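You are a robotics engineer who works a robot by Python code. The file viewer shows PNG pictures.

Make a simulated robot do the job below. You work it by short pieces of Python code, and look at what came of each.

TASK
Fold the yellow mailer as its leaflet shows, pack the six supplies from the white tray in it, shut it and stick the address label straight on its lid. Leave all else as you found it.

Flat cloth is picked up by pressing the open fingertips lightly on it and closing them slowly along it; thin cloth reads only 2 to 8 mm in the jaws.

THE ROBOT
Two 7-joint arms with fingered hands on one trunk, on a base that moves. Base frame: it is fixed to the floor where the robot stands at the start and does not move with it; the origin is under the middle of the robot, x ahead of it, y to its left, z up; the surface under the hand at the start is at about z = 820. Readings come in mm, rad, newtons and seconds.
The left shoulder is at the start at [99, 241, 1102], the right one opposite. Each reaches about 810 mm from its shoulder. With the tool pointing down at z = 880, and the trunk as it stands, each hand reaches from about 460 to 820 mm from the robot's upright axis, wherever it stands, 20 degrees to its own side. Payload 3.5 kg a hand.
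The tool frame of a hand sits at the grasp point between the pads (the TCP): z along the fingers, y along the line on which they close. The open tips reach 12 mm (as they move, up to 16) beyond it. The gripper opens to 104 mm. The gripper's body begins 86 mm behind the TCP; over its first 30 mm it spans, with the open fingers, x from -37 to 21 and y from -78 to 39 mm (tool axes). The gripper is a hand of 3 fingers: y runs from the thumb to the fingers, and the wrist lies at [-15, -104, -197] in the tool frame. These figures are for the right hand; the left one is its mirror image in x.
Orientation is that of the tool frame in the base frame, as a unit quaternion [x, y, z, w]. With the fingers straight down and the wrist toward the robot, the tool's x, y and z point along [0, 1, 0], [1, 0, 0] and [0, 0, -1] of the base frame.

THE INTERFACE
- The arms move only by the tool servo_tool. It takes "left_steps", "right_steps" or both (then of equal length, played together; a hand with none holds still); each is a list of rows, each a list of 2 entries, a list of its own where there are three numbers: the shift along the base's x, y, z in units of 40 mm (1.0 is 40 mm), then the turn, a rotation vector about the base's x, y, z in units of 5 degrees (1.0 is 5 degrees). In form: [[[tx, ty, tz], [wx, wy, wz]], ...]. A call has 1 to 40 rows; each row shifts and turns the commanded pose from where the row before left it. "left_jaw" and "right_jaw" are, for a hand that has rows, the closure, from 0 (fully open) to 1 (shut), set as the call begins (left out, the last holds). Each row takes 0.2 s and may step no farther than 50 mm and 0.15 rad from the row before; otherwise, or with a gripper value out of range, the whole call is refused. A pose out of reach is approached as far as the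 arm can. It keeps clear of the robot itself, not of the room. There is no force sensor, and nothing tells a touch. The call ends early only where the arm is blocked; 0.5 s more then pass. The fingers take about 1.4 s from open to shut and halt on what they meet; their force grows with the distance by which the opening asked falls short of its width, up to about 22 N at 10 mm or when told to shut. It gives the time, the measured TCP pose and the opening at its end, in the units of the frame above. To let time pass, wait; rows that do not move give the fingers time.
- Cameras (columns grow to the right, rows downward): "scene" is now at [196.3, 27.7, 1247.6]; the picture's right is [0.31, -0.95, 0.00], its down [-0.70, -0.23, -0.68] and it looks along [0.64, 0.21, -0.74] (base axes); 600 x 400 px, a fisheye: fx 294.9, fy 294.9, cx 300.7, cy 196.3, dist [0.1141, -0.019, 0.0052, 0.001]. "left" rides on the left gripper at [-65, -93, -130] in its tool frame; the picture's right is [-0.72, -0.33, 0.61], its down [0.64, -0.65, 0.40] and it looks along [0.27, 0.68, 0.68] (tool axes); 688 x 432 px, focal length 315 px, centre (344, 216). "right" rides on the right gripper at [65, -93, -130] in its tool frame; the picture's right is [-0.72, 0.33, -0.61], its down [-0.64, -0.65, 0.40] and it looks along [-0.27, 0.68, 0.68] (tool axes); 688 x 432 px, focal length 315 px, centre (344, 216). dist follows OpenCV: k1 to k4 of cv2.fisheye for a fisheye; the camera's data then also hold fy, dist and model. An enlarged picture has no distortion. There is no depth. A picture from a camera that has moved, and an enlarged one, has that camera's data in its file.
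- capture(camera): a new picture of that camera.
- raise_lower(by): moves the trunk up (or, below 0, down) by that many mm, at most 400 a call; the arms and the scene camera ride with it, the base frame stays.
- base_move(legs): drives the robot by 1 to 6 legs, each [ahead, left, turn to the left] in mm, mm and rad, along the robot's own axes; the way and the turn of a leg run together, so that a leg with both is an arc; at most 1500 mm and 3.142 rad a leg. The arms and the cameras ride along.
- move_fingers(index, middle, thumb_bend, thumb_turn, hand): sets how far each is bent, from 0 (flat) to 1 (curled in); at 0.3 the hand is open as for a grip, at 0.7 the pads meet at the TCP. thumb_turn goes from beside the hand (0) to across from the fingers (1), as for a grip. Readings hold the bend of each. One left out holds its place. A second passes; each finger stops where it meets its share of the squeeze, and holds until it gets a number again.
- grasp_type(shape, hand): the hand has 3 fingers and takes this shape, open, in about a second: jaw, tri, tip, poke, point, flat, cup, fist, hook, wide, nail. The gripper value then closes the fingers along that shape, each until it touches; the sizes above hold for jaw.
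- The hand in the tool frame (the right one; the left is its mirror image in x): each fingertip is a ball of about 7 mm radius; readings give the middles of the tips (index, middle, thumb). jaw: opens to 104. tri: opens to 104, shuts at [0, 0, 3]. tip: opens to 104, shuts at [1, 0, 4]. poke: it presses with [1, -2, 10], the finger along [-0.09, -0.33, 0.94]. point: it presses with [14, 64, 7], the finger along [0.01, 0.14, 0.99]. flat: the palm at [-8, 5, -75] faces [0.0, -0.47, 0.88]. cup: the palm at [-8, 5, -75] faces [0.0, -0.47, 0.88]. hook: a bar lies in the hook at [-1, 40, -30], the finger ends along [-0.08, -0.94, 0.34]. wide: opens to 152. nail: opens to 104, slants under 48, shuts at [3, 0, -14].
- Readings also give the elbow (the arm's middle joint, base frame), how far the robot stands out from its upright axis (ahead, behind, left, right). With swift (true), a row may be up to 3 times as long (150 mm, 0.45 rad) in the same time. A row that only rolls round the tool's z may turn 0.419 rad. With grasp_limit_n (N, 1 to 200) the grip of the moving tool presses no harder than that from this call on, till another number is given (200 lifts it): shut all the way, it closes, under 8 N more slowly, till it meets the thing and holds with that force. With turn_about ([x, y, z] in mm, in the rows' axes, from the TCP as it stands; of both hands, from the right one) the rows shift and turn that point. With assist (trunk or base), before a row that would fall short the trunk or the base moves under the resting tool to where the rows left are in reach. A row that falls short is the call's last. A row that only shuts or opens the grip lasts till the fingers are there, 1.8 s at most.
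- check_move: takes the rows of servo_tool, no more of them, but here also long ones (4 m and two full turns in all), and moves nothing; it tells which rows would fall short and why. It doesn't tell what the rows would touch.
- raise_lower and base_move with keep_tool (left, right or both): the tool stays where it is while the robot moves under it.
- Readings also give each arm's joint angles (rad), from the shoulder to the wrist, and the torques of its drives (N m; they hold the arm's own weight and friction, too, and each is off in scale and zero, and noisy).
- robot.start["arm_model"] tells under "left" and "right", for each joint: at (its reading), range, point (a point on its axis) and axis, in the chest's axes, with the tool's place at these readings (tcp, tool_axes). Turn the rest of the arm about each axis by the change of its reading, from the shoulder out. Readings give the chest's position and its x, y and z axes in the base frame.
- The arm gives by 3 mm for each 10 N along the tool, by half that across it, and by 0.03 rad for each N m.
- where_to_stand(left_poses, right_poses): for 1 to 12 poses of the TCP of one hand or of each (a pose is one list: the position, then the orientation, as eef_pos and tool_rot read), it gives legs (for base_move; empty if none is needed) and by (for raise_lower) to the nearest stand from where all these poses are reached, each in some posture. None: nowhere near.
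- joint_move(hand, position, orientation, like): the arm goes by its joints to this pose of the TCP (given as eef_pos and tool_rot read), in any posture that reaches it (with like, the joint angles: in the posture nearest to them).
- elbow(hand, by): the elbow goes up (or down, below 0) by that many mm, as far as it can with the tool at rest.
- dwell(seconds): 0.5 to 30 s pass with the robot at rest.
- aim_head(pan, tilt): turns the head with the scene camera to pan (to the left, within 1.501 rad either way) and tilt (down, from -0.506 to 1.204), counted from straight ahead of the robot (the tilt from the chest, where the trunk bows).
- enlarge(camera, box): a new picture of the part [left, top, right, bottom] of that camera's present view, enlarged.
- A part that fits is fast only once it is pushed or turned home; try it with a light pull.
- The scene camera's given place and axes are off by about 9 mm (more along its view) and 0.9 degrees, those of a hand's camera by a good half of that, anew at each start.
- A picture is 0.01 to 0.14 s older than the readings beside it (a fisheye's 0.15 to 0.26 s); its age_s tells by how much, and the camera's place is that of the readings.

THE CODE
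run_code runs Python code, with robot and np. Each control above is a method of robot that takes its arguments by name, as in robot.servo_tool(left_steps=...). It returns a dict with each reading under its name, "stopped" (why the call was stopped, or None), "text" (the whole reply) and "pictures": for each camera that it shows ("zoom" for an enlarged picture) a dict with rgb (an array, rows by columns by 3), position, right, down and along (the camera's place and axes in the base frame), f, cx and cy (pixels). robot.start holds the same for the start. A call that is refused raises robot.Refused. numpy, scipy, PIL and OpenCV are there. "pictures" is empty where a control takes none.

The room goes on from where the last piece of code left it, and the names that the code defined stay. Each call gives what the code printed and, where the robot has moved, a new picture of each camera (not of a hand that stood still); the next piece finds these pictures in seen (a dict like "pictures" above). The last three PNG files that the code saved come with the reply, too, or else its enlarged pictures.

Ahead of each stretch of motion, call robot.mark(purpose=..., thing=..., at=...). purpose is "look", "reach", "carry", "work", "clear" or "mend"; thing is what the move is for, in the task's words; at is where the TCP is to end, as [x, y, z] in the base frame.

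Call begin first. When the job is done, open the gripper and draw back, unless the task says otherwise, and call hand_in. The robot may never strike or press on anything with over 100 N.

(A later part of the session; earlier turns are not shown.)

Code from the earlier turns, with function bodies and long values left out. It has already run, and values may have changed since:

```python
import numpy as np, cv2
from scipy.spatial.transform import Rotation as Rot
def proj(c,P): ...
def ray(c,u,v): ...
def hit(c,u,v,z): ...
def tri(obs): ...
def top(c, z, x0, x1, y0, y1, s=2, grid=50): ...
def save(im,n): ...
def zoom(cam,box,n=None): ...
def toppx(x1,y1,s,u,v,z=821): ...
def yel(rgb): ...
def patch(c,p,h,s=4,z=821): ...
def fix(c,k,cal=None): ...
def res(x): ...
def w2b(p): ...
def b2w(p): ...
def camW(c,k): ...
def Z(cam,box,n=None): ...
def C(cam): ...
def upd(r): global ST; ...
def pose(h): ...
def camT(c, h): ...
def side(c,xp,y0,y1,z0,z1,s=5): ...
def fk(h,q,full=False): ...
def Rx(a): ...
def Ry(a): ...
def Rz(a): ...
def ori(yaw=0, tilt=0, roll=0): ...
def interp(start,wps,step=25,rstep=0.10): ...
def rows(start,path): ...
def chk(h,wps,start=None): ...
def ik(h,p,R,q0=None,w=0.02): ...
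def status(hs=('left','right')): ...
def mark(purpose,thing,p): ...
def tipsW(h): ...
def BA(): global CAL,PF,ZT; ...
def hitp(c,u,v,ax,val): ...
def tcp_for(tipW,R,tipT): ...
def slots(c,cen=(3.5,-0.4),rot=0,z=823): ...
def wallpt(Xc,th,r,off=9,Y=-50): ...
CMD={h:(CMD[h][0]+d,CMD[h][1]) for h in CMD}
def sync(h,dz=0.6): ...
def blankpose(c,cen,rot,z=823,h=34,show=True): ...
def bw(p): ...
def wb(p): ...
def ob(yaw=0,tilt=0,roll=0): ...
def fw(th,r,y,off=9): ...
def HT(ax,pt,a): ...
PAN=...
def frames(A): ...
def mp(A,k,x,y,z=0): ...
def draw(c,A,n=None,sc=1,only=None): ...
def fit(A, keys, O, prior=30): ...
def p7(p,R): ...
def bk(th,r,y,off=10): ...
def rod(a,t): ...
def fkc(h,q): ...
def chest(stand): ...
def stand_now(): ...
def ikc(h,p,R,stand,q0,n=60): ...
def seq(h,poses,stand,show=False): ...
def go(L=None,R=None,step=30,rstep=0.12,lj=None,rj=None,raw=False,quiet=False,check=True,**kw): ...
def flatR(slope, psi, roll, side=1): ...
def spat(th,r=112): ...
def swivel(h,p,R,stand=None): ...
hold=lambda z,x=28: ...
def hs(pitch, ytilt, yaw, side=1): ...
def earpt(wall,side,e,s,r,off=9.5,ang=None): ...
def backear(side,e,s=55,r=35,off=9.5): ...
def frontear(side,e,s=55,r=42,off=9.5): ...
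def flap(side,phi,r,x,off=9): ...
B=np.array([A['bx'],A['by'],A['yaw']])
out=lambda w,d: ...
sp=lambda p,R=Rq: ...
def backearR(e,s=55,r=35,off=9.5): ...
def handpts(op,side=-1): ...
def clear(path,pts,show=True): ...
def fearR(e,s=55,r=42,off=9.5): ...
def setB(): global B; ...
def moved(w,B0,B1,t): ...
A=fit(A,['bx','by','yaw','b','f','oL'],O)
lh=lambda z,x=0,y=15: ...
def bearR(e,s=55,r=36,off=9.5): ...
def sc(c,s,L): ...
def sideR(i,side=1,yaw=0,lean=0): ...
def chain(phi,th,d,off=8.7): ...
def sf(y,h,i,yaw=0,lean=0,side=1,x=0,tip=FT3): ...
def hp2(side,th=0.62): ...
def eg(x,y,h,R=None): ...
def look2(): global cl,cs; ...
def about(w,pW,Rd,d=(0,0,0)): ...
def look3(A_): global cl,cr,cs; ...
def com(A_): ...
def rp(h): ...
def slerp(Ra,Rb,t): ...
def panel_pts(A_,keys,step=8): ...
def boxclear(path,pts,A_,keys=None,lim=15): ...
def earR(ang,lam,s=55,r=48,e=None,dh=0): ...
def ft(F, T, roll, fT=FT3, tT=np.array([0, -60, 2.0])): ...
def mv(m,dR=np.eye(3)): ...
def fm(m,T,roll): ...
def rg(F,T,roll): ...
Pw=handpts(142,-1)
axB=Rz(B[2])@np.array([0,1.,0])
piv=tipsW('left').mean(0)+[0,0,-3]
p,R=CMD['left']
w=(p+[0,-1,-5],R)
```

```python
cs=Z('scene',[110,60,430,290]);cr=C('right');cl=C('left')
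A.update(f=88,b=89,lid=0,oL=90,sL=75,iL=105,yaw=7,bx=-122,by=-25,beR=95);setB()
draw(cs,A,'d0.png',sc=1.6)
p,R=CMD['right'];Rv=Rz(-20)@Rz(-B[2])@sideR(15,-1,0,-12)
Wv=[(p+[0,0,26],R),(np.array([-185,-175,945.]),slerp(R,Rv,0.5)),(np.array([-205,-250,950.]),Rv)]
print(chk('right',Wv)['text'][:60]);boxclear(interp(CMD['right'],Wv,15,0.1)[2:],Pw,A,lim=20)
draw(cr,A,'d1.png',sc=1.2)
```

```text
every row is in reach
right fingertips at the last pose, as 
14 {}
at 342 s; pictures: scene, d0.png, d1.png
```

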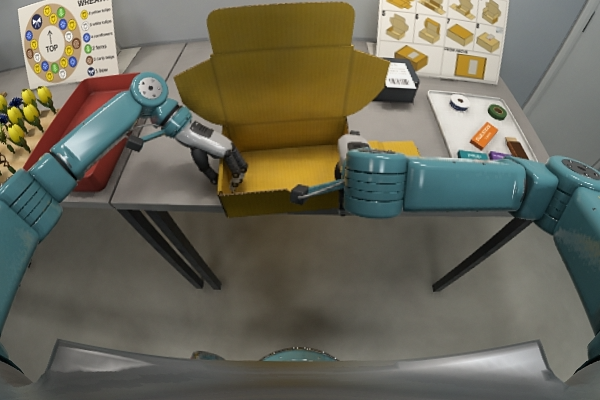

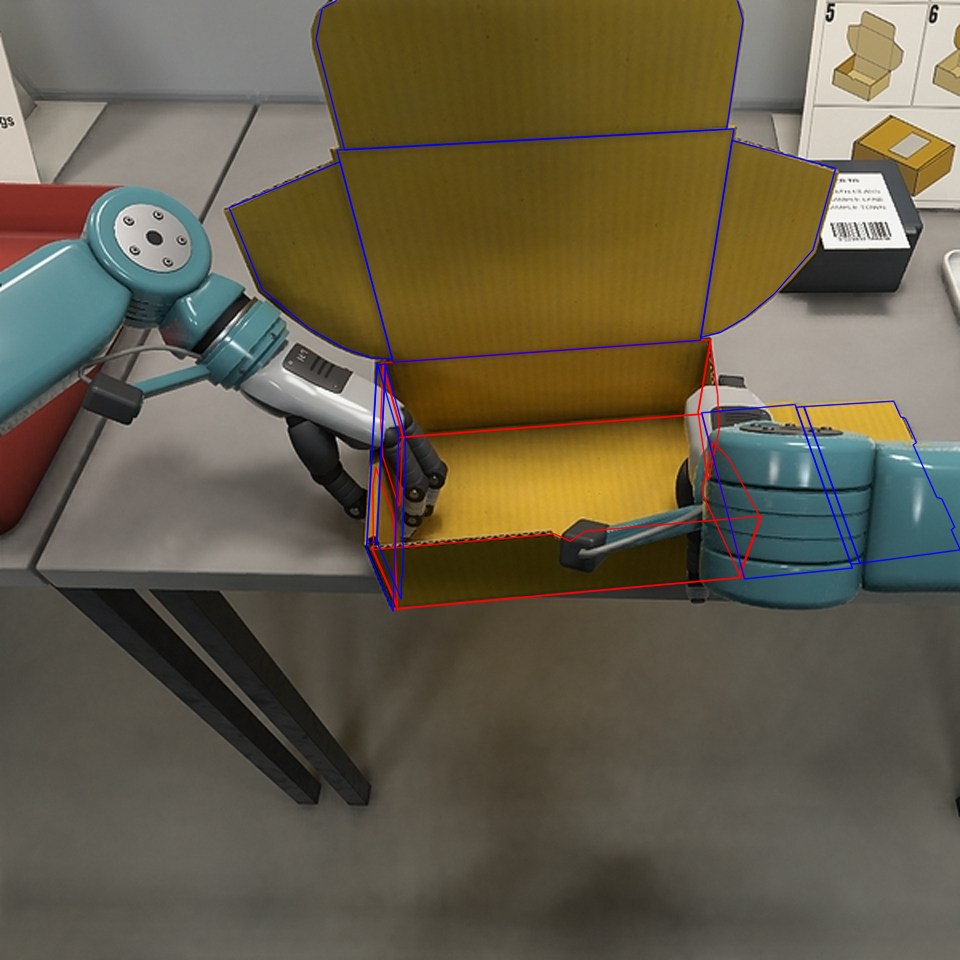

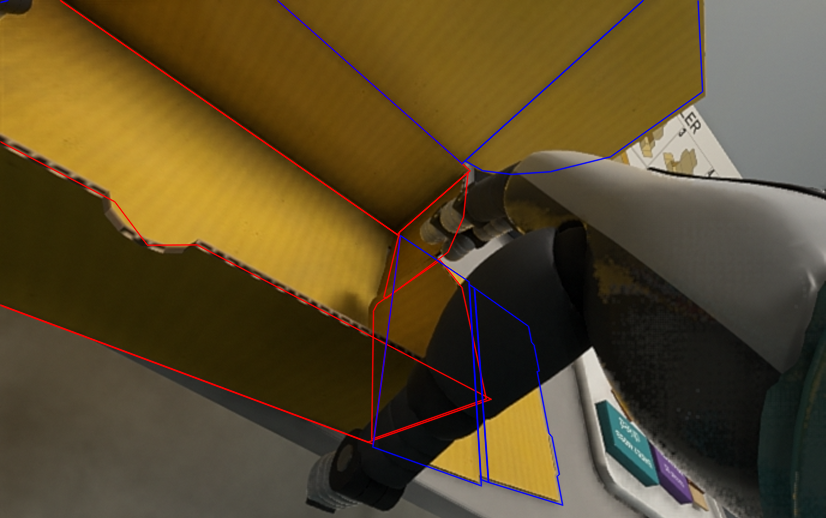

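```python
pl,Rl=CMD['left'];Pr=interp(CMD['right'],[(Wv[0][0],Wv[0][1],13)]+Wv[1:],30,0.14)
Pl=interp(CMD['left'],[(pl+[0,0,10],Rl)],3)
mark('reach','mailer right side wall',Wv[-1][0])
go(L=Pl,R=Pr,raw=True,rj=0.0)
cr=C('right');uv=proj(cr,np.array([mp(A,'base',x,123) for x in (-70,70)]));print(uv)
c0=uv.mean(0);zr=Z('right',[c0[0]-75,c0[1]-55,c0[0]+75,c0[1]+45],'z1.png')
```

```text
left p [-159.1, 110.4, 840.8] err [2.3, -1.3, 4.3] [-0.2, -0.9, 0.4] w 17.8 bend [0.6, 0.61, 0.74, 1.0]
   tipsW [[-163.9, 89.6, 840.4], [-148.3, 90.0, 837.4], [-160.8, 108.4, 841.2]] tipsT [[-4.6, 20.6, 3.4], [11.1, 20.5, 1.4], [-1.8, 2.0, 0.3]]
   q [1.15, 0.58, -1.09, 1.2, 1.86, -1.43, -1.02] tq [4.88, 0.66, 0.82, 1.49, -0.5, 0.06, 0.03] elb [-343.0, 343.0, 1043.0]
right p [-204.8, -251.7, 950.8] err [0.2, -1.7, 0.8] [-0.0, -0.4, -0.1] w 151.4 bend [0.14, 0.16, 0.0, 1.0]
   tipsW [[-190.9, -176.0, 983.0], [-174.9, -181.3, 986.2], [-232.2, -331.8, 942.7]] tipsT [[5.8, 82.2, -13.3], [-11.3, 82.6, -12.7], [-0.1, -83.8, -14.0]]
   q [1.61, 1.38, -1.67, 2.22, 1.73, -0.52, -0.65] tq [7.47, 0.67, 5.84, 0.9, 0.14, 0.63, 0.15] elb [-472.0, -579.0, 1160.0]
[[255.22  94.71]
 [317.29 151.04]]
at 345 s; pictures: scene, right, z1.png
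```

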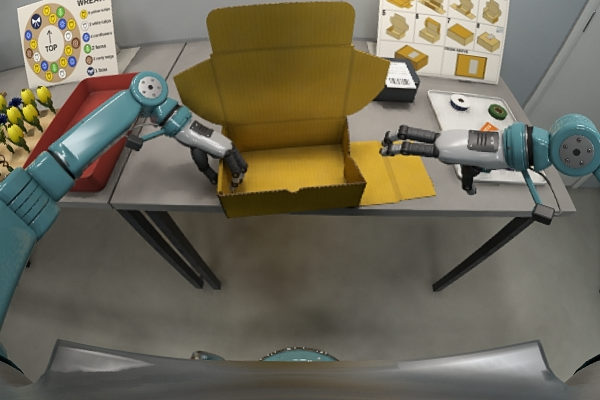

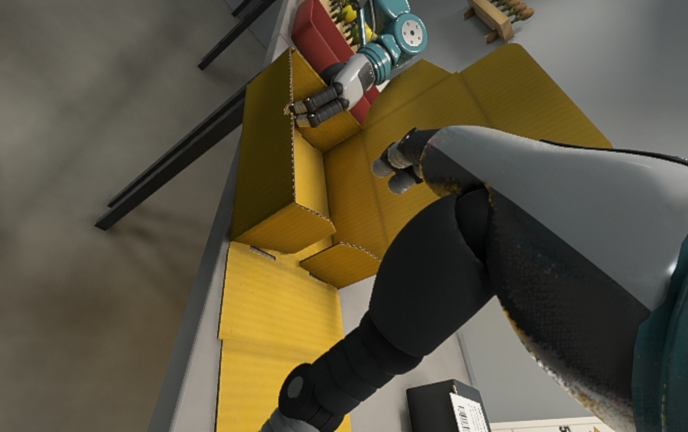

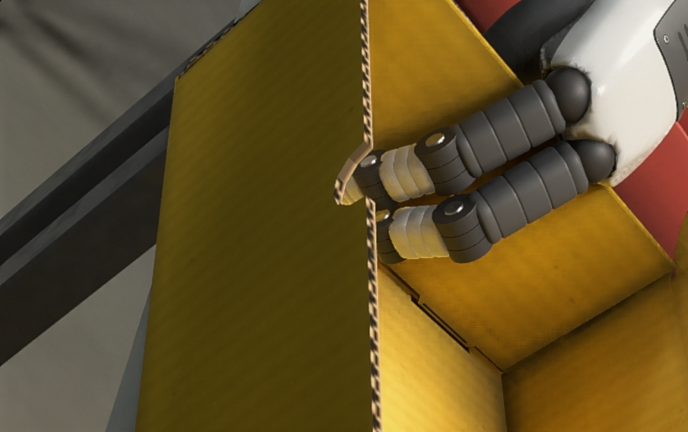

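```python
zr=Z('right',[290,122,335,162],'z1.png')
im=zr['rgb'].astype(float);save(np.clip(im*1.8,0,255).astype(np.uint8),'z1.png')
```

```text
at 345 s; pictures: z1.png
```

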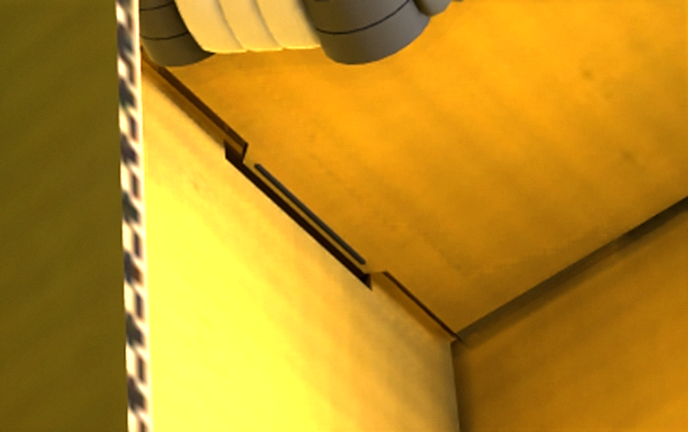

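```python
import inspect
status()
print(A)
look3(A)
```

```text
left p [-159.1, 110.4, 840.8] err [2.3, -1.3, 4.3] [-0.2, -0.9, 0.4] w 17.8 bend [0.6, 0.61, 0.74, 1.0]
   tipsW [[-163.9, 89.6, 840.4], [-148.3, 90.0, 837.4], [-160.8, 108.4, 841.2]] tipsT [[-4.6, 20.6, 3.4], [11.1, 20.5, 1.4], [-1.8, 2.0, 0.3]]
   q [1.15, 0.58, -1.09, 1.2, 1.86, -1.43, -1.02] tq [4.88, 0.66, 0.82, 1.49, -0.5, 0.06, 0.03] elb [-343.0, 343.0, 1043.0]
right p [-204.8, -251.7, 950.8] err [0.2, -1.7, 0.8] [-0.0, -0.4, -0.1] w 151.4 bend [0.14, 0.16, 0.0, 1.0]
   tipsW [[-190.9, -176.0, 983.0], [-174.9, -181.3, 986.2], [-232.2, -331.8, 942.7]] tipsT [[5.8, 82.2, -13.3], [-11.3, 82.6, -12.7], [-0.1, -83.8, -14.0]]
   q [1.61, 1.38, -1.67, 2.22, 1.73, -0.52, -0.65] tq [7.47, 0.67, 5.84, 0.9, 0.14, 0.63, 0.15] elb [-472.0, -579.0, 1160.0]
{'f': 88, 'b': 89, 'lid': 0, 'tuck': 0.0, 'feL': np.float64(86.79980625153124), 'beL': np.float64(89.77686606534074), 'oL': 90, 'sL': 75, 'iL': 105, 'wL': np.float64(1.2330344769219728), 'feR': np.float64(100.33721012593516), 'beR': 95, 'oR': np.float64(1.0458431019235923), 'sR': 0.0, 'iR': 0.0, 'wR': np.float64(-2.727632456323006), 'bx': -122, 'by': -25, 'bz': 821.5, 'yaw': 7, 'pitch': 0, 'roll': 0}
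at 345 s; pictures: d0.png, d1.png, d2.png
```

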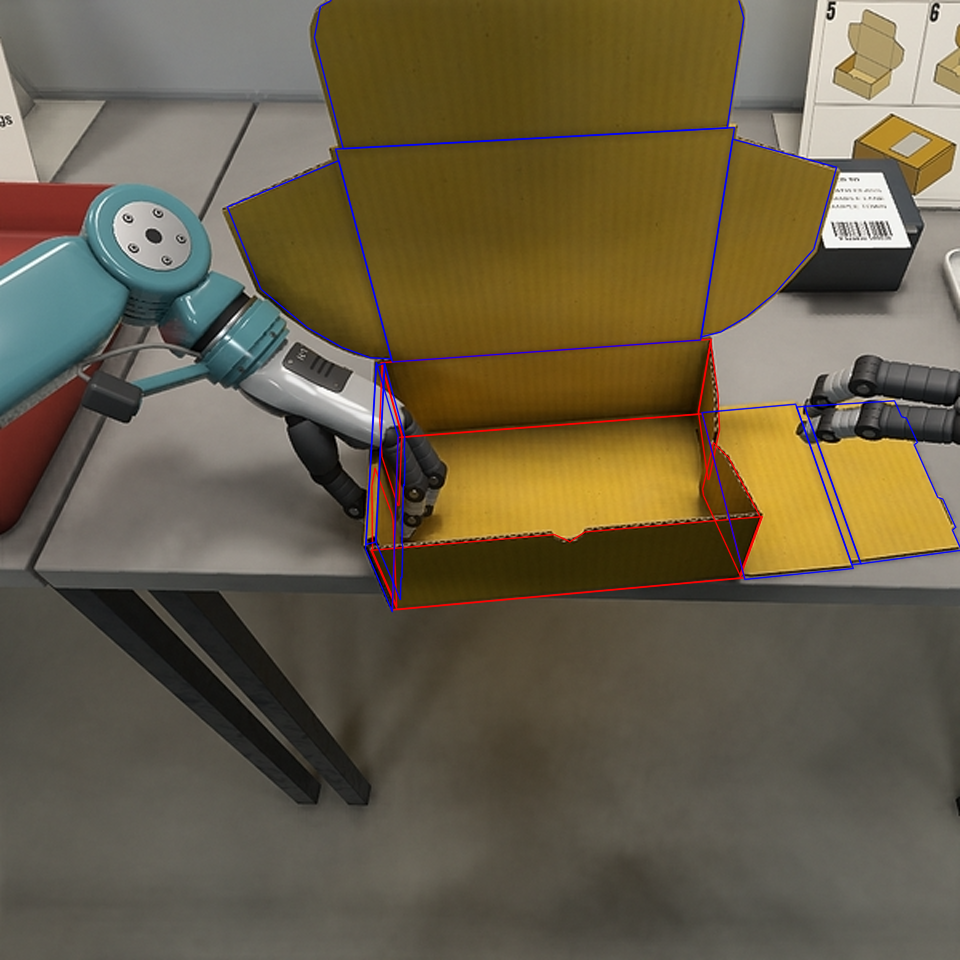

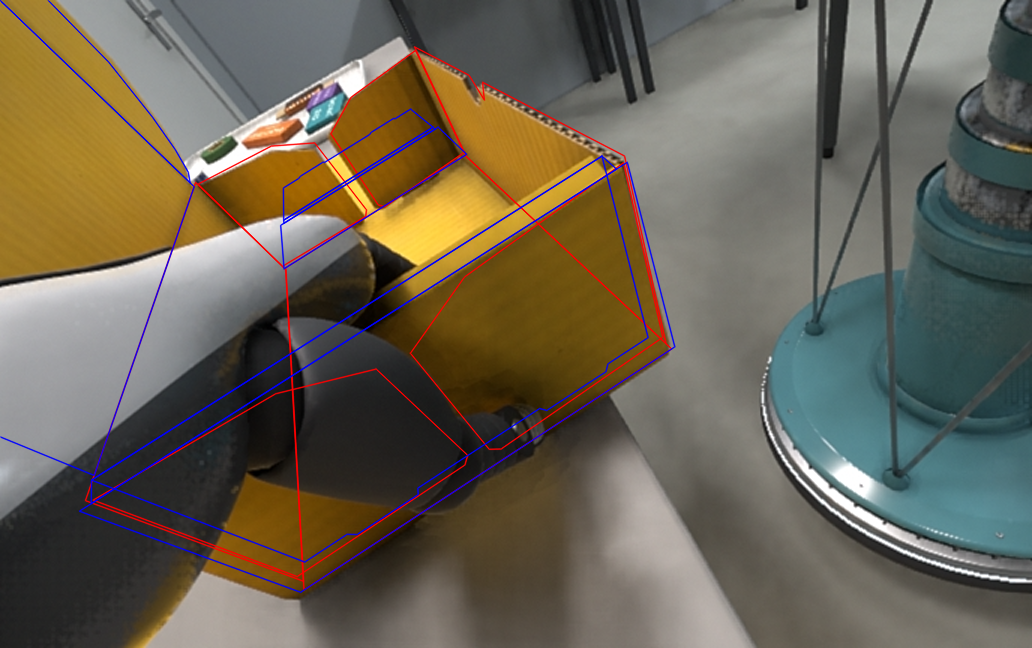

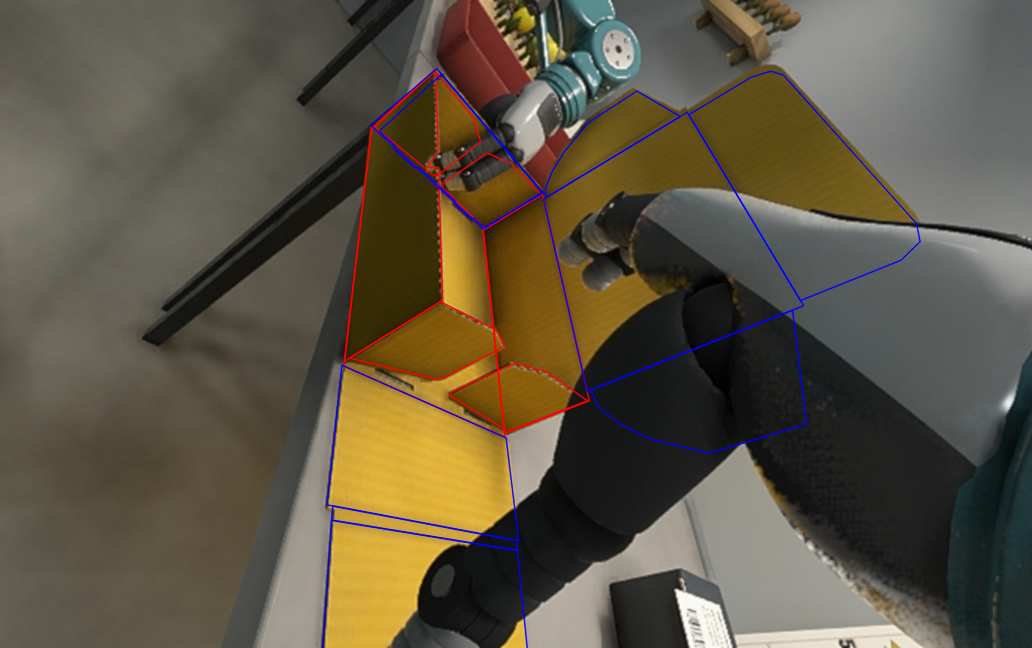

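```python
c1=Z('right',[270,95,350,165],'z0.png')
c2=Z('right',[230,225,350,300],'z1.png')
c3=Z('scene',[215,170,285,270],'z2.png')
```

```text
at 345 s; pictures: z0.png, z1.png, z2.png
```

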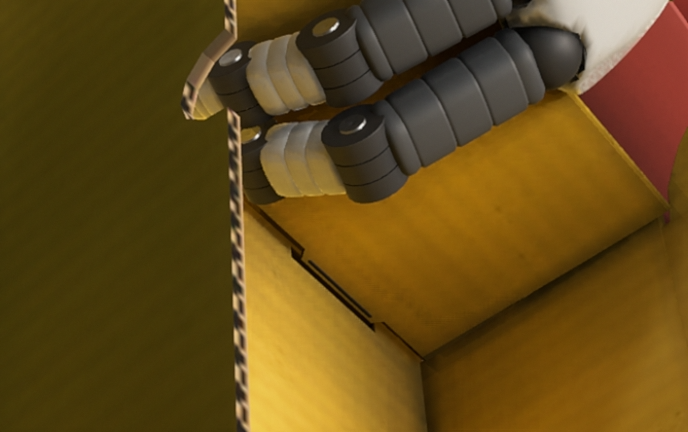

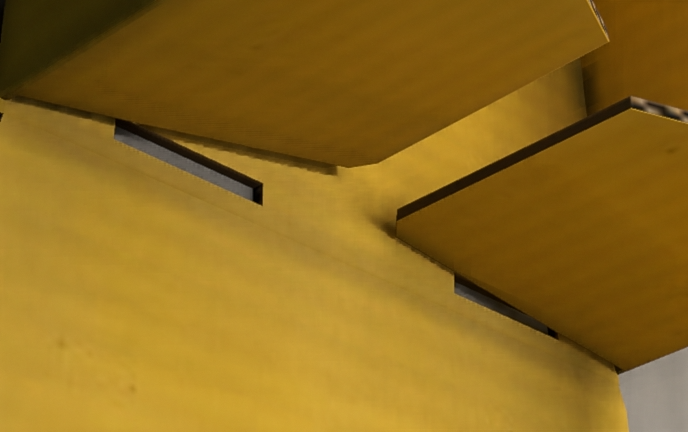

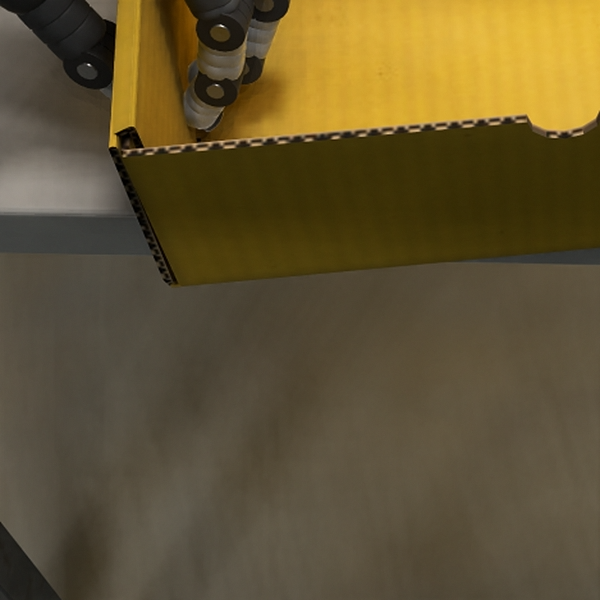

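```python
p,R=CMD['left'];Lhold=(p.copy(),R.copy())
mark('work','left side wall of the mailer: check that the tabs hold',p+[0,0,9])
go(L=[(p+[0,0,3],R),(p+[0,0,6],R),(p+[0,0,9],R),(p+[0,0,9],R),(p+[0,0,9],R)],raw=True,lj=0.6)
c1=Z('right',[270,95,350,165],'z0.png')
c3=Z('scene',[215,170,285,270],'z2.png')
c2=C('left');save(c2,'z1.png') if False else None
draw(c2,A,'z1.png',sc=1.5)
```

```text
left p [-161.4, 111.3, 844.5] err [-0.0, -0.5, -1.0] [0.2, -0.1, 0.1] w 43.6 bend [0.53, 0.5, 0.58, 1.0]
   tipsW [[-167.7, 82.2, 845.0], [-151.8, 78.2, 840.2], [-163.6, 129.3, 841.8]] tipsT [[-6.3, 28.9, 3.4], [10.3, 33.0, 3.1], [-1.1, -18.2, 2.1]]
   q [1.16, 0.59, -1.09, 1.22, 1.85, -1.44, -1.0] tq [8.8, 1.1, 7.04, 2.89, 0.6, 0.14, 0.05] elb [-340.0, 341.0, 1045.0]
at 348 s; pictures: scene, left, z0.png, z2.png, z1.png
```

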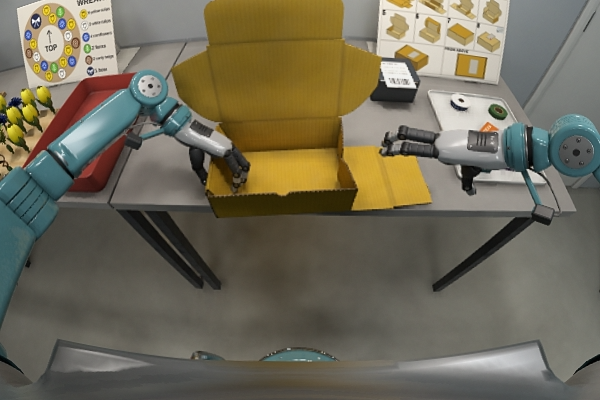

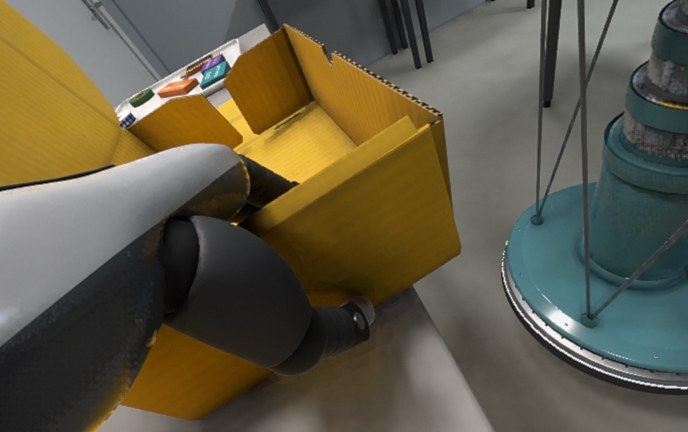

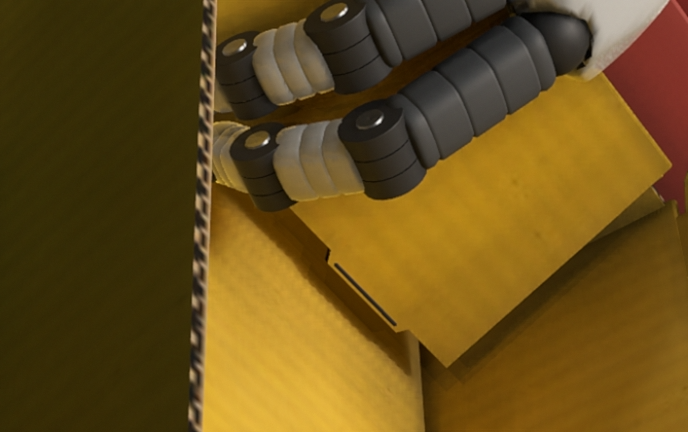

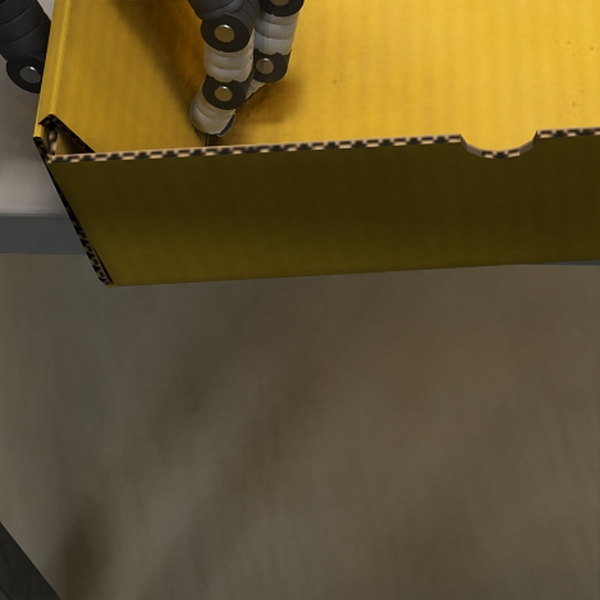

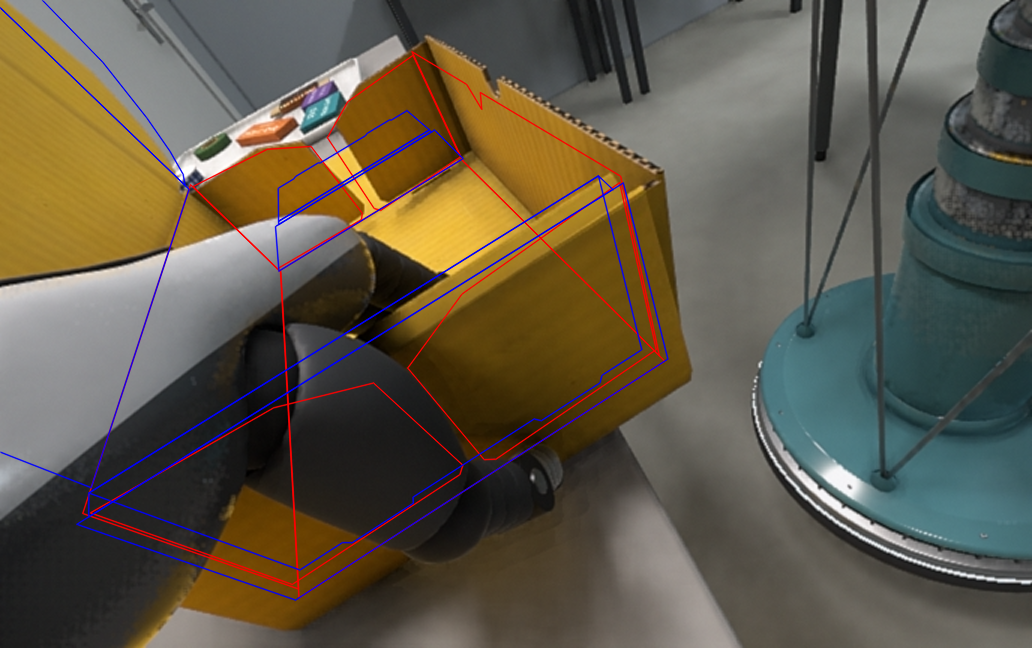

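```python
A.update(by=-15,bx=-125,oL=85,sL=65,iL=100)
look3(A)
print(PAN['iL'],PAN['sL'],PAN['oL'],PAN['feL'],PAN['f'])
```

```text
('sL', (1, 0, 0), (0, 222, 0), [(-82, 222), (-79, 302), (-60, 302), (-58, 305.5), (-30, 305.5), (-28, 302), (28, 302), (30, 305.5), (58, 305.5), (60, 302), (79, 302), (82, 222)]) ('oL', (1, 0, 0), (0, 215, 0), [(-82, 215), (-82, 222), (82, 222), (82, 215)]) ('base', (1, 0, 0), (0, 131.5, 0), [(-85.5, 131.5), (-85.5, 215), (85.5, 215), (85.5, 131.5)]) ('f', (1, 0, 0), (0, 127.5, 0), [(-88, 128), (-88, 204), (-92, 207.5), (-150, 207.5), (-162, 183), (-165.5, 128)]) ('base', (0, 1, 0), (-84, 0, 0), [(-84, -128), (-167.5, -128), (-167.5, -10), (-157, 0), (-167.5, 10), (-167.5, 128), (-84, 128)])
at 348 s; pictures: d0.png, d1.png, d2.png
```

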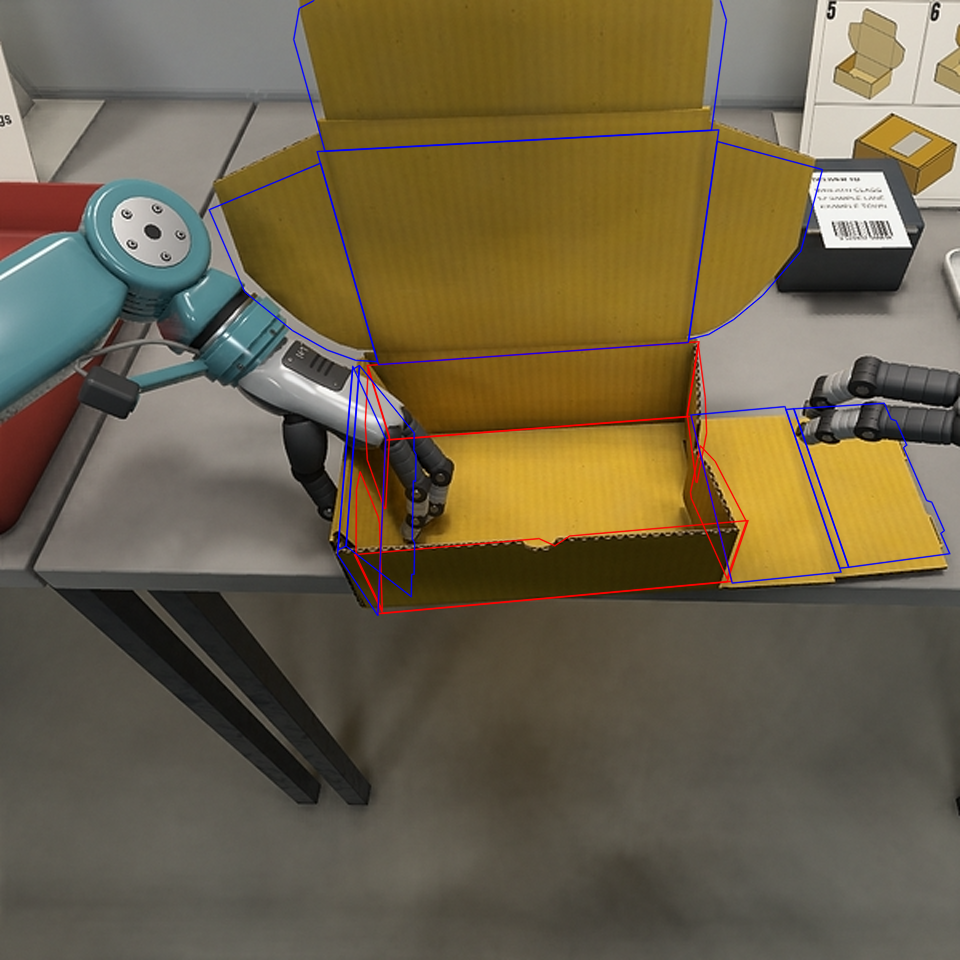

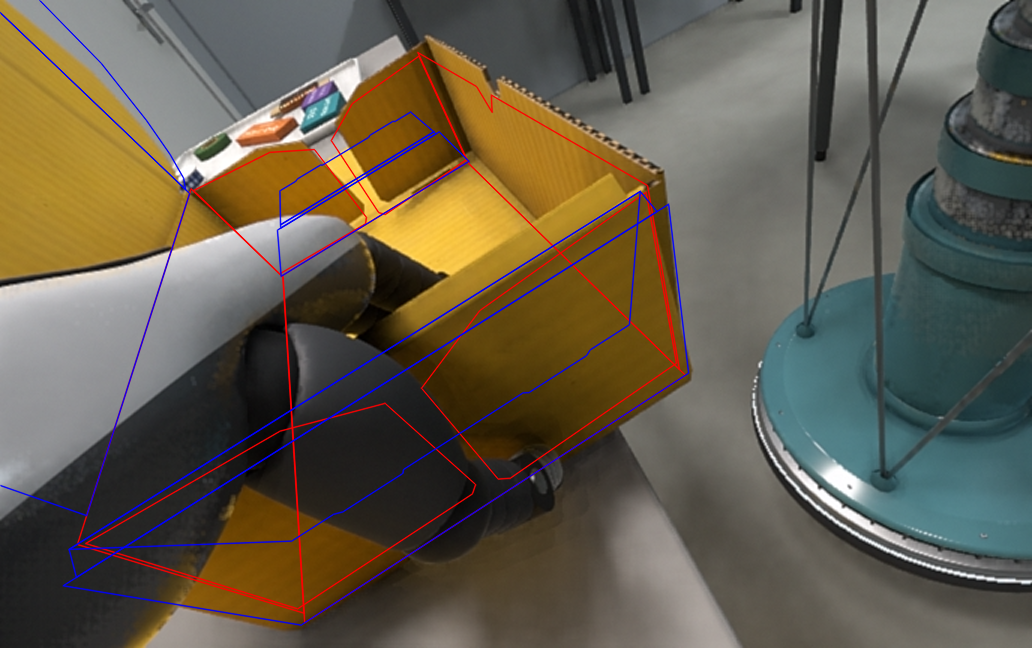

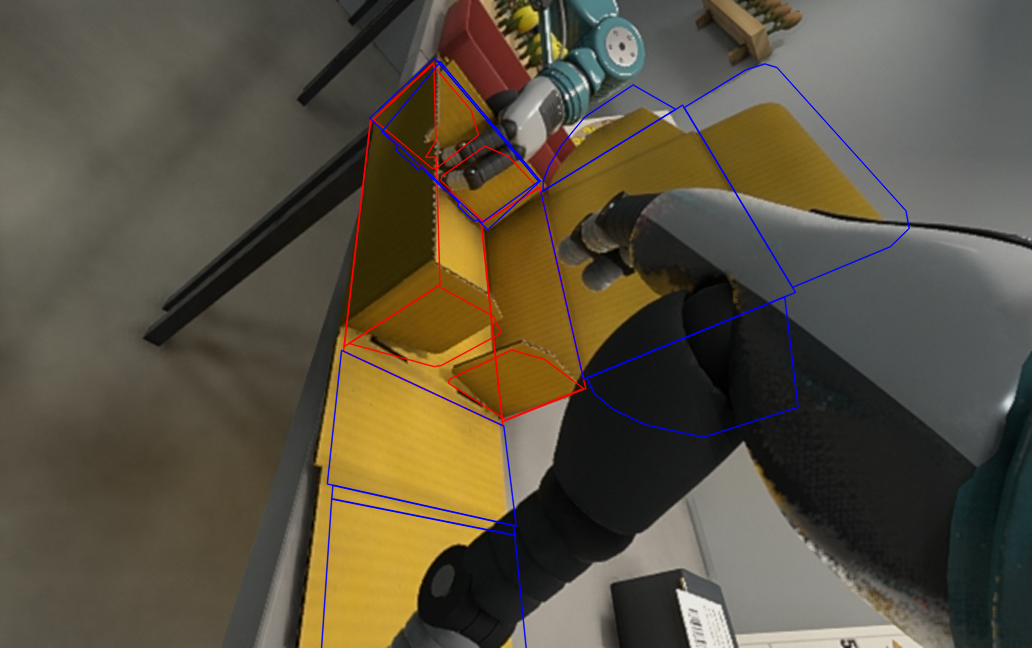

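```python
O=sc(cs,1.6,[(362,607,'f',-84,128),(722,585,'f',-84,-128),(738,528,'f',-167.5,-128),(343,552,'f',-167.5,128),(833,582,'oR',-85.5,-215),(946,569,'iR',-79,-302),(366,353,'b',167,128),(695,343,'b',167,-128),(319,122,'lid',331,119.5),(710,107,'lid',331,-119.5)])
O+=sc(cl,1.5,[(428,37,'f',-167.5,-128),(663,171,'f',-167.5,128),(692,379,'oL',-85.5,131.5),(300,630,'oL',85.5,131.5),(612,175,'sL',-82,222),(648,185,'oL',-85.5,215)])
O+=sc(cr,1.5,[(435,260,'f',-167.5,-128),(349,327,'f',-84,-128),(585,385,'b',167,-128),(500,417,'b',84,-128)])
A=fit(A,['bx','by','yaw','f','b','lid','oL','sL','pitch','roll','bz'],O)
look3(A)
```

```text
{'bx': np.float64(-128.3), 'by': np.float64(-10.3), 'yaw': np.float64(5.0), 'f': np.float64(84.7), 'b': np.float64(86.2), 'lid': np.float64(-5.0), 'oL': np.float64(91.6), 'sL': np.float64(66.7), 'pitch': np.float64(1.6), 'roll': np.float64(0.2), 'bz': np.float64(825.8)} res [4.8, 0.3, -1.4, 1.0, 1.9, 0.0, -2.4, -1.0, 2.2, -1.1, 1.8, -2.4, -0.6, 2.0, 1.4, -0.9, 2.0, -0.3, -0.2, 1.7, 0.4, -0.1, 0.4, 0.1, 3.0, -0.2, -4.7, 1.6, 2.5, -0.1, -2.3, 0.2, 0.8, 0.1, -4.2, 0.3, 0.7, 0.6, -1.0, -0.2]
at 348 s; pictures: d0.png, d1.png, d2.png
```

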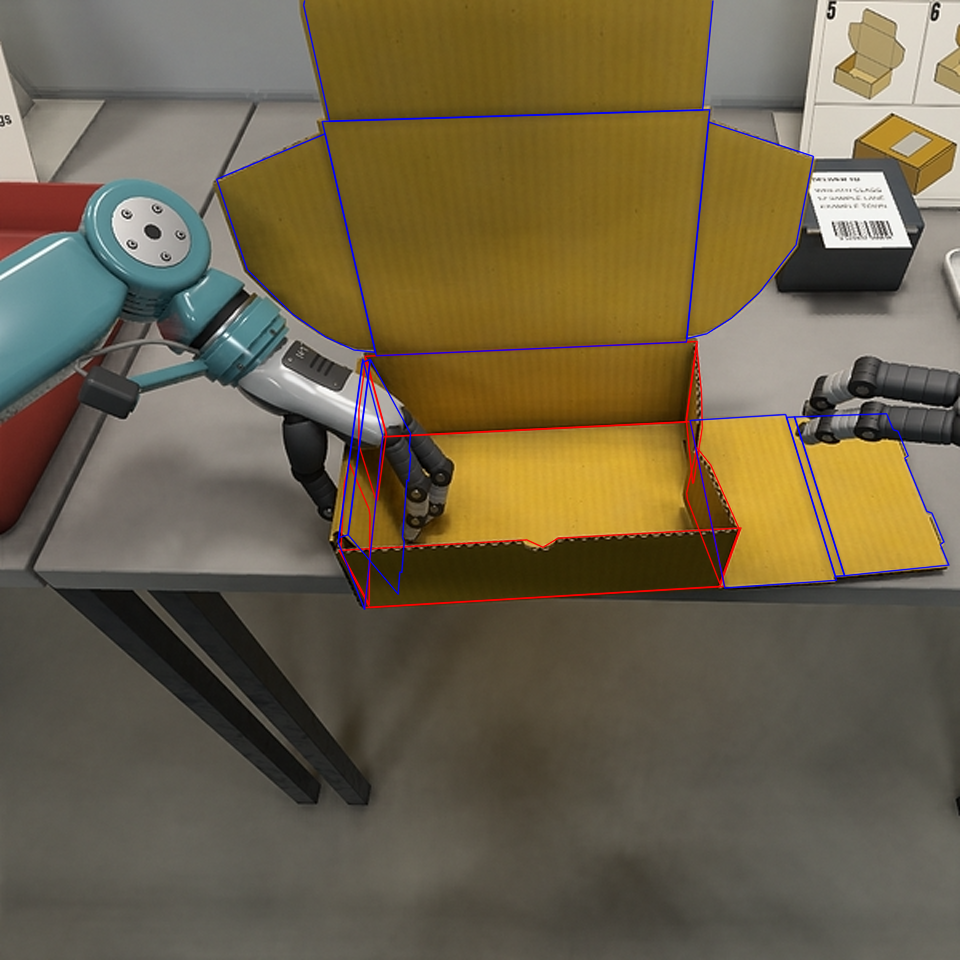

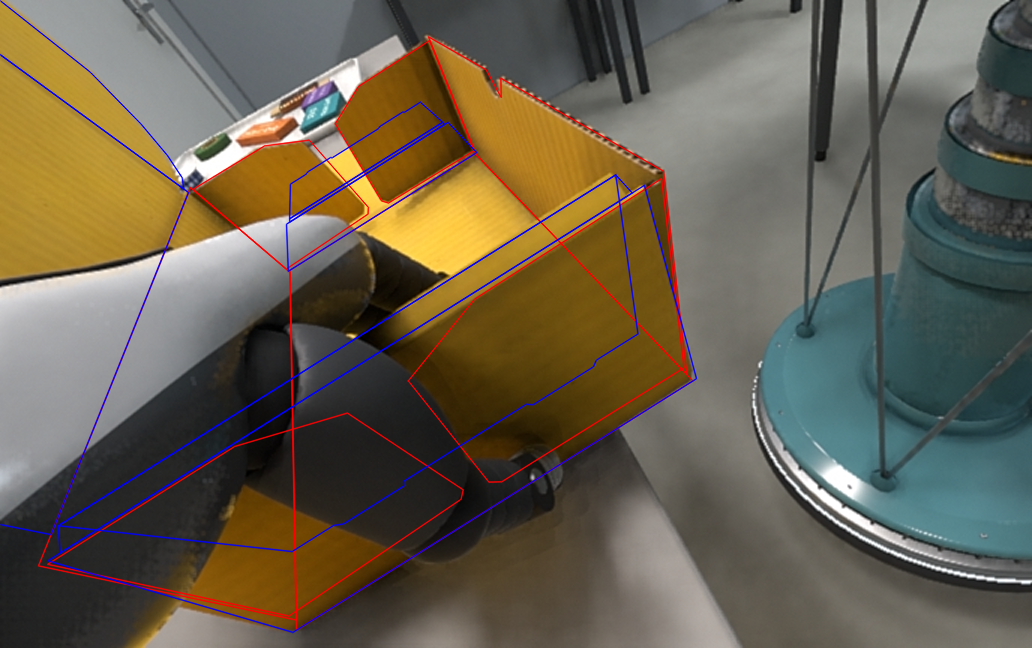

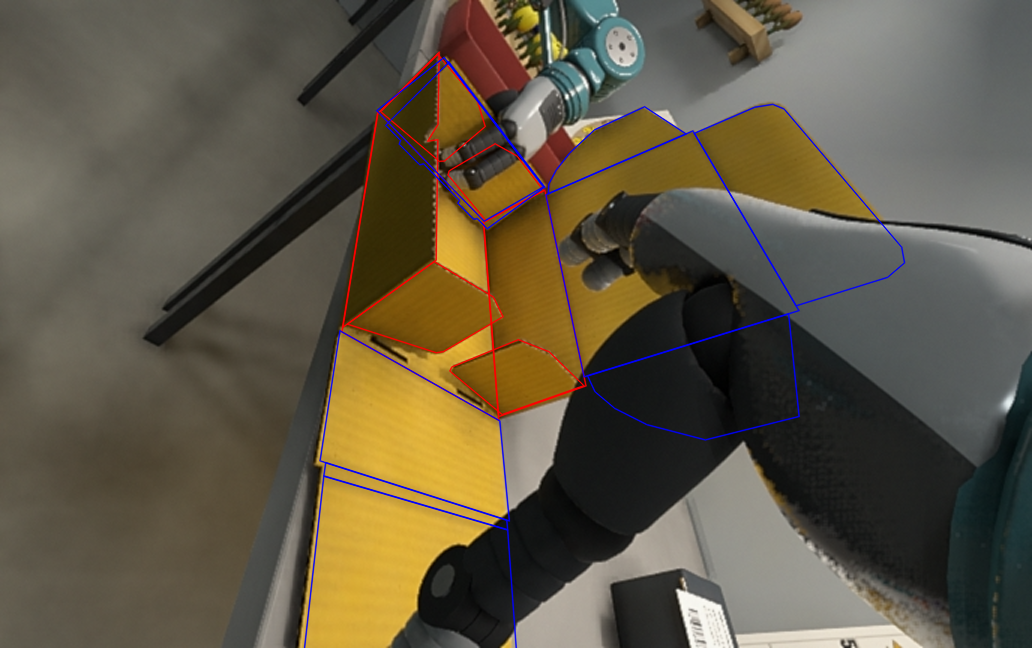

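```python
p,R=Lhold
print((Rz(-5)@R).round(2))
mark('mend','left side wall of the mailer: press the tabs into their slots',p+[0,0,-6])
go(L=[(p+[0,0,z],R) for z in (5,1,-3,-7,-7)],raw=True)
c1=Z('right',[270,95,350,165],'z0.png')
c3=Z('scene',[205,170,275,270],'z2.png')
c2=Z('left',[330,70,480,170],'z1.png')
```

```text
[[ 0.94 -0.06 -0.33]
 [-0.08 -1.   -0.04]
 [-0.33  0.06 -0.94]]
left p [-160.7, 110.5, 835.3] err [0.7, -1.3, 5.8] [-0.5, -0.5, -0.1] w 34.7 bend [0.54, 0.55, 0.6, 1.0]
   tipsW [[-167.0, 83.6, 835.6], [-151.3, 82.7, 831.5], [-162.2, 130.9, 830.9]] tipsT [[-6.1, 26.7, 3.7], [10.1, 27.7, 2.7], [-0.1, -20.7, 3.1]]
   q [1.14, 0.58, -1.09, 1.19, 1.85, -1.43, -1.03] tq [5.13, 2.76, 1.48, 0.2, -1.11, 0.08, -0.08] elb [-340.0, 338.0, 1037.0]
at 349 s; pictures: scene, left, z0.png, z2.png, z1.png
```

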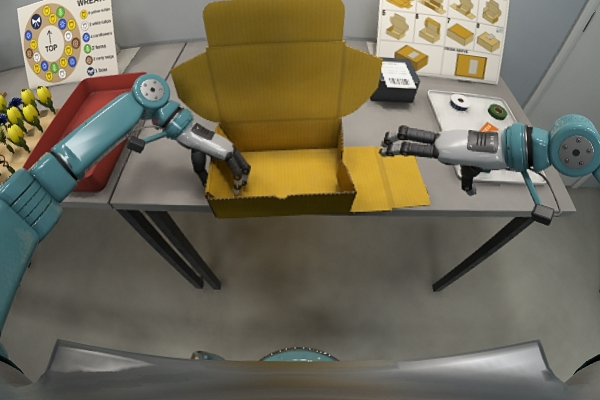

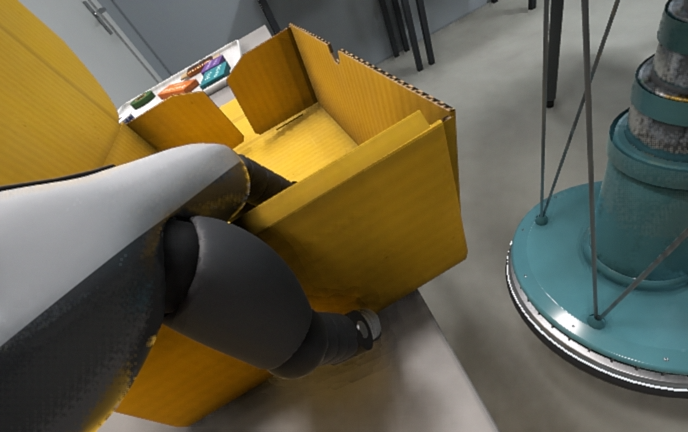

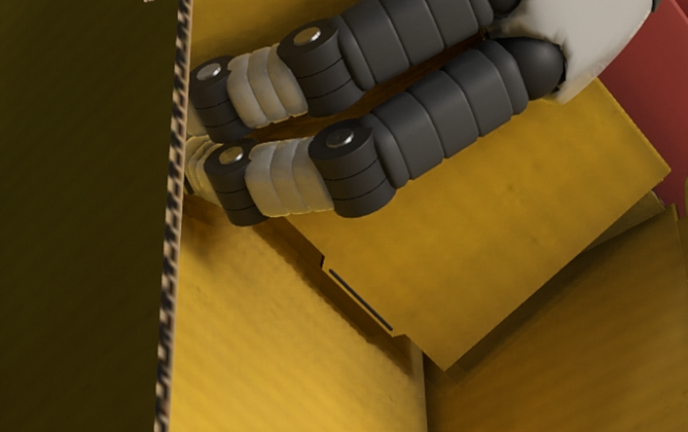

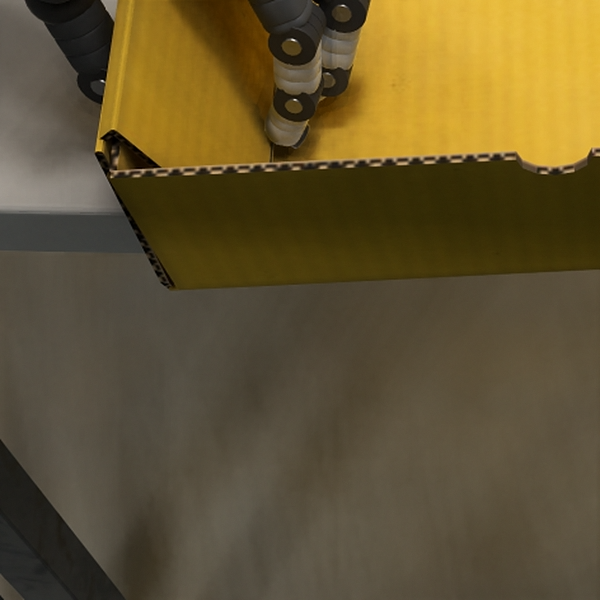

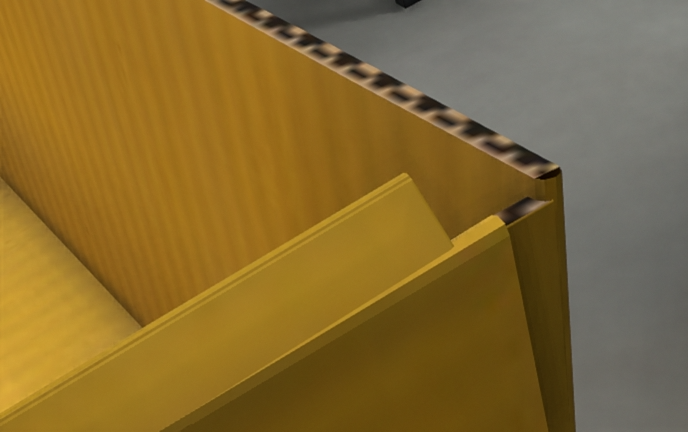

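```python
p,R=Lhold
mark('mend','left side wall of the mailer: pinch it shut again',p+[0,3,2])
go(L=[(p+[0,1,0],R),(p+[0,3,2],R)]+[(p+[0,3,2],R)]*6,raw=True,lj=1.0,grasp_limit_n=200)
c1=Z('right',[270,95,350,165],'z0.png')
c3=Z('scene',[110,60,430,290],'z2.png')
c2=Z('left',[330,70,480,170],'z1.png')
```

```text
left p [-161.2, 115.3, 835.4] err [0.2, 0.6, -3.1] [0.4, -0.3, 0.2] w 15.9 bend [0.65, 0.67, 0.67, 1.0]
   tipsW [[-167.0, 99.8, 836.1], [-150.8, 101.5, 831.3], [-162.2, 119.3, 835.9]] tipsT [[-5.9, 15.3, 2.2], [11.0, 13.9, 1.4], [-1.1, -4.0, -0.4]]
   q [1.14, 0.59, -1.09, 1.21, 1.84, -1.44, -1.02] tq [8.46, 1.36, 6.69, 3.06, 0.61, 0.06, 0.05] elb [-339.0, 341.0, 1042.0]
at 351 s; pictures: scene, left, z0.png, z2.png, z1.png
```

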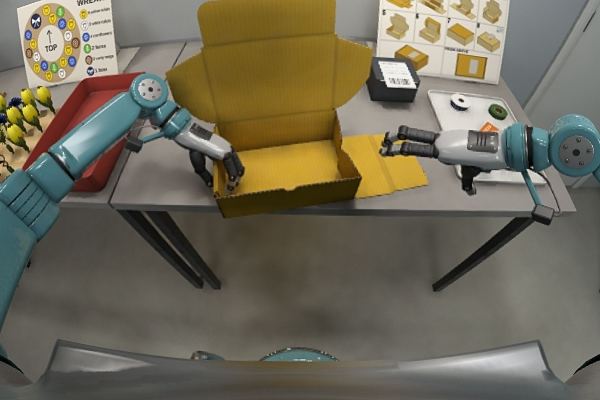

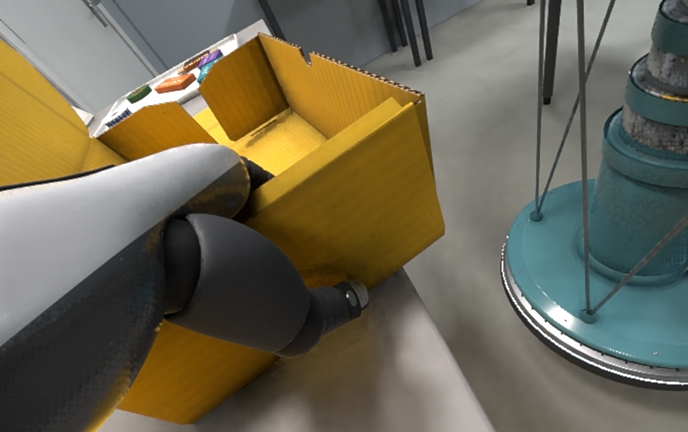

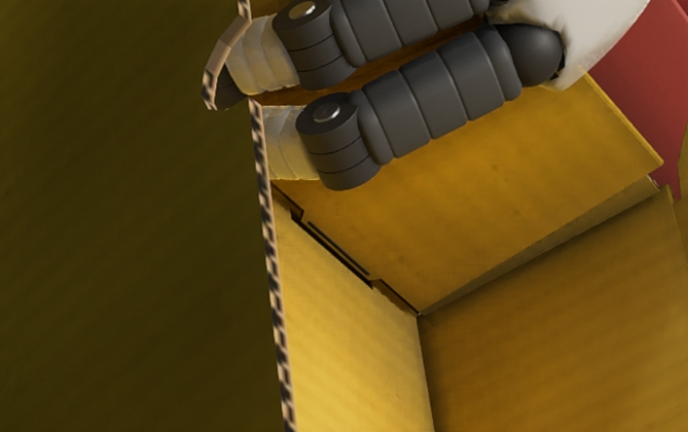

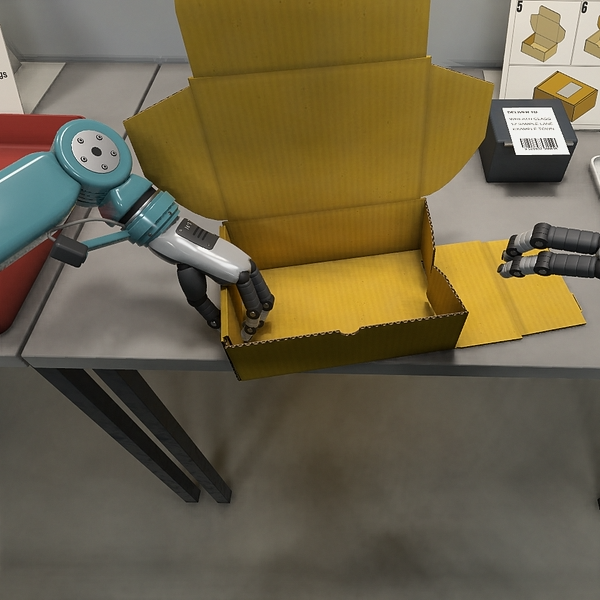

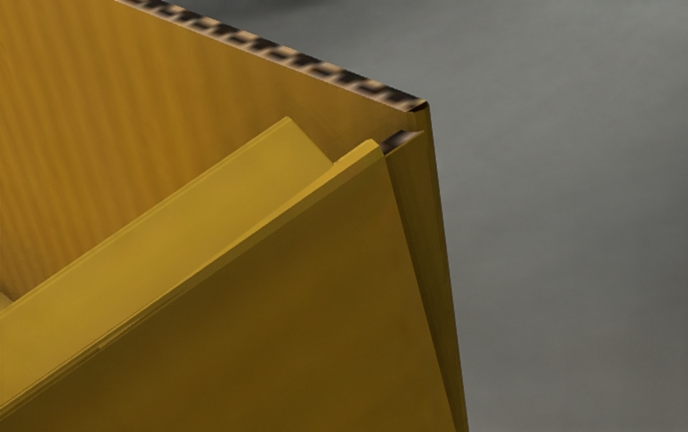

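```python
A.update(bz=821.5,pitch=0,roll=0,yaw=12,bx=-108,by=-10,sL=65,iL=115,oL=90)
look3(A)
```

```text
at 351 s; pictures: d0.png, d1.png, d2.png
```

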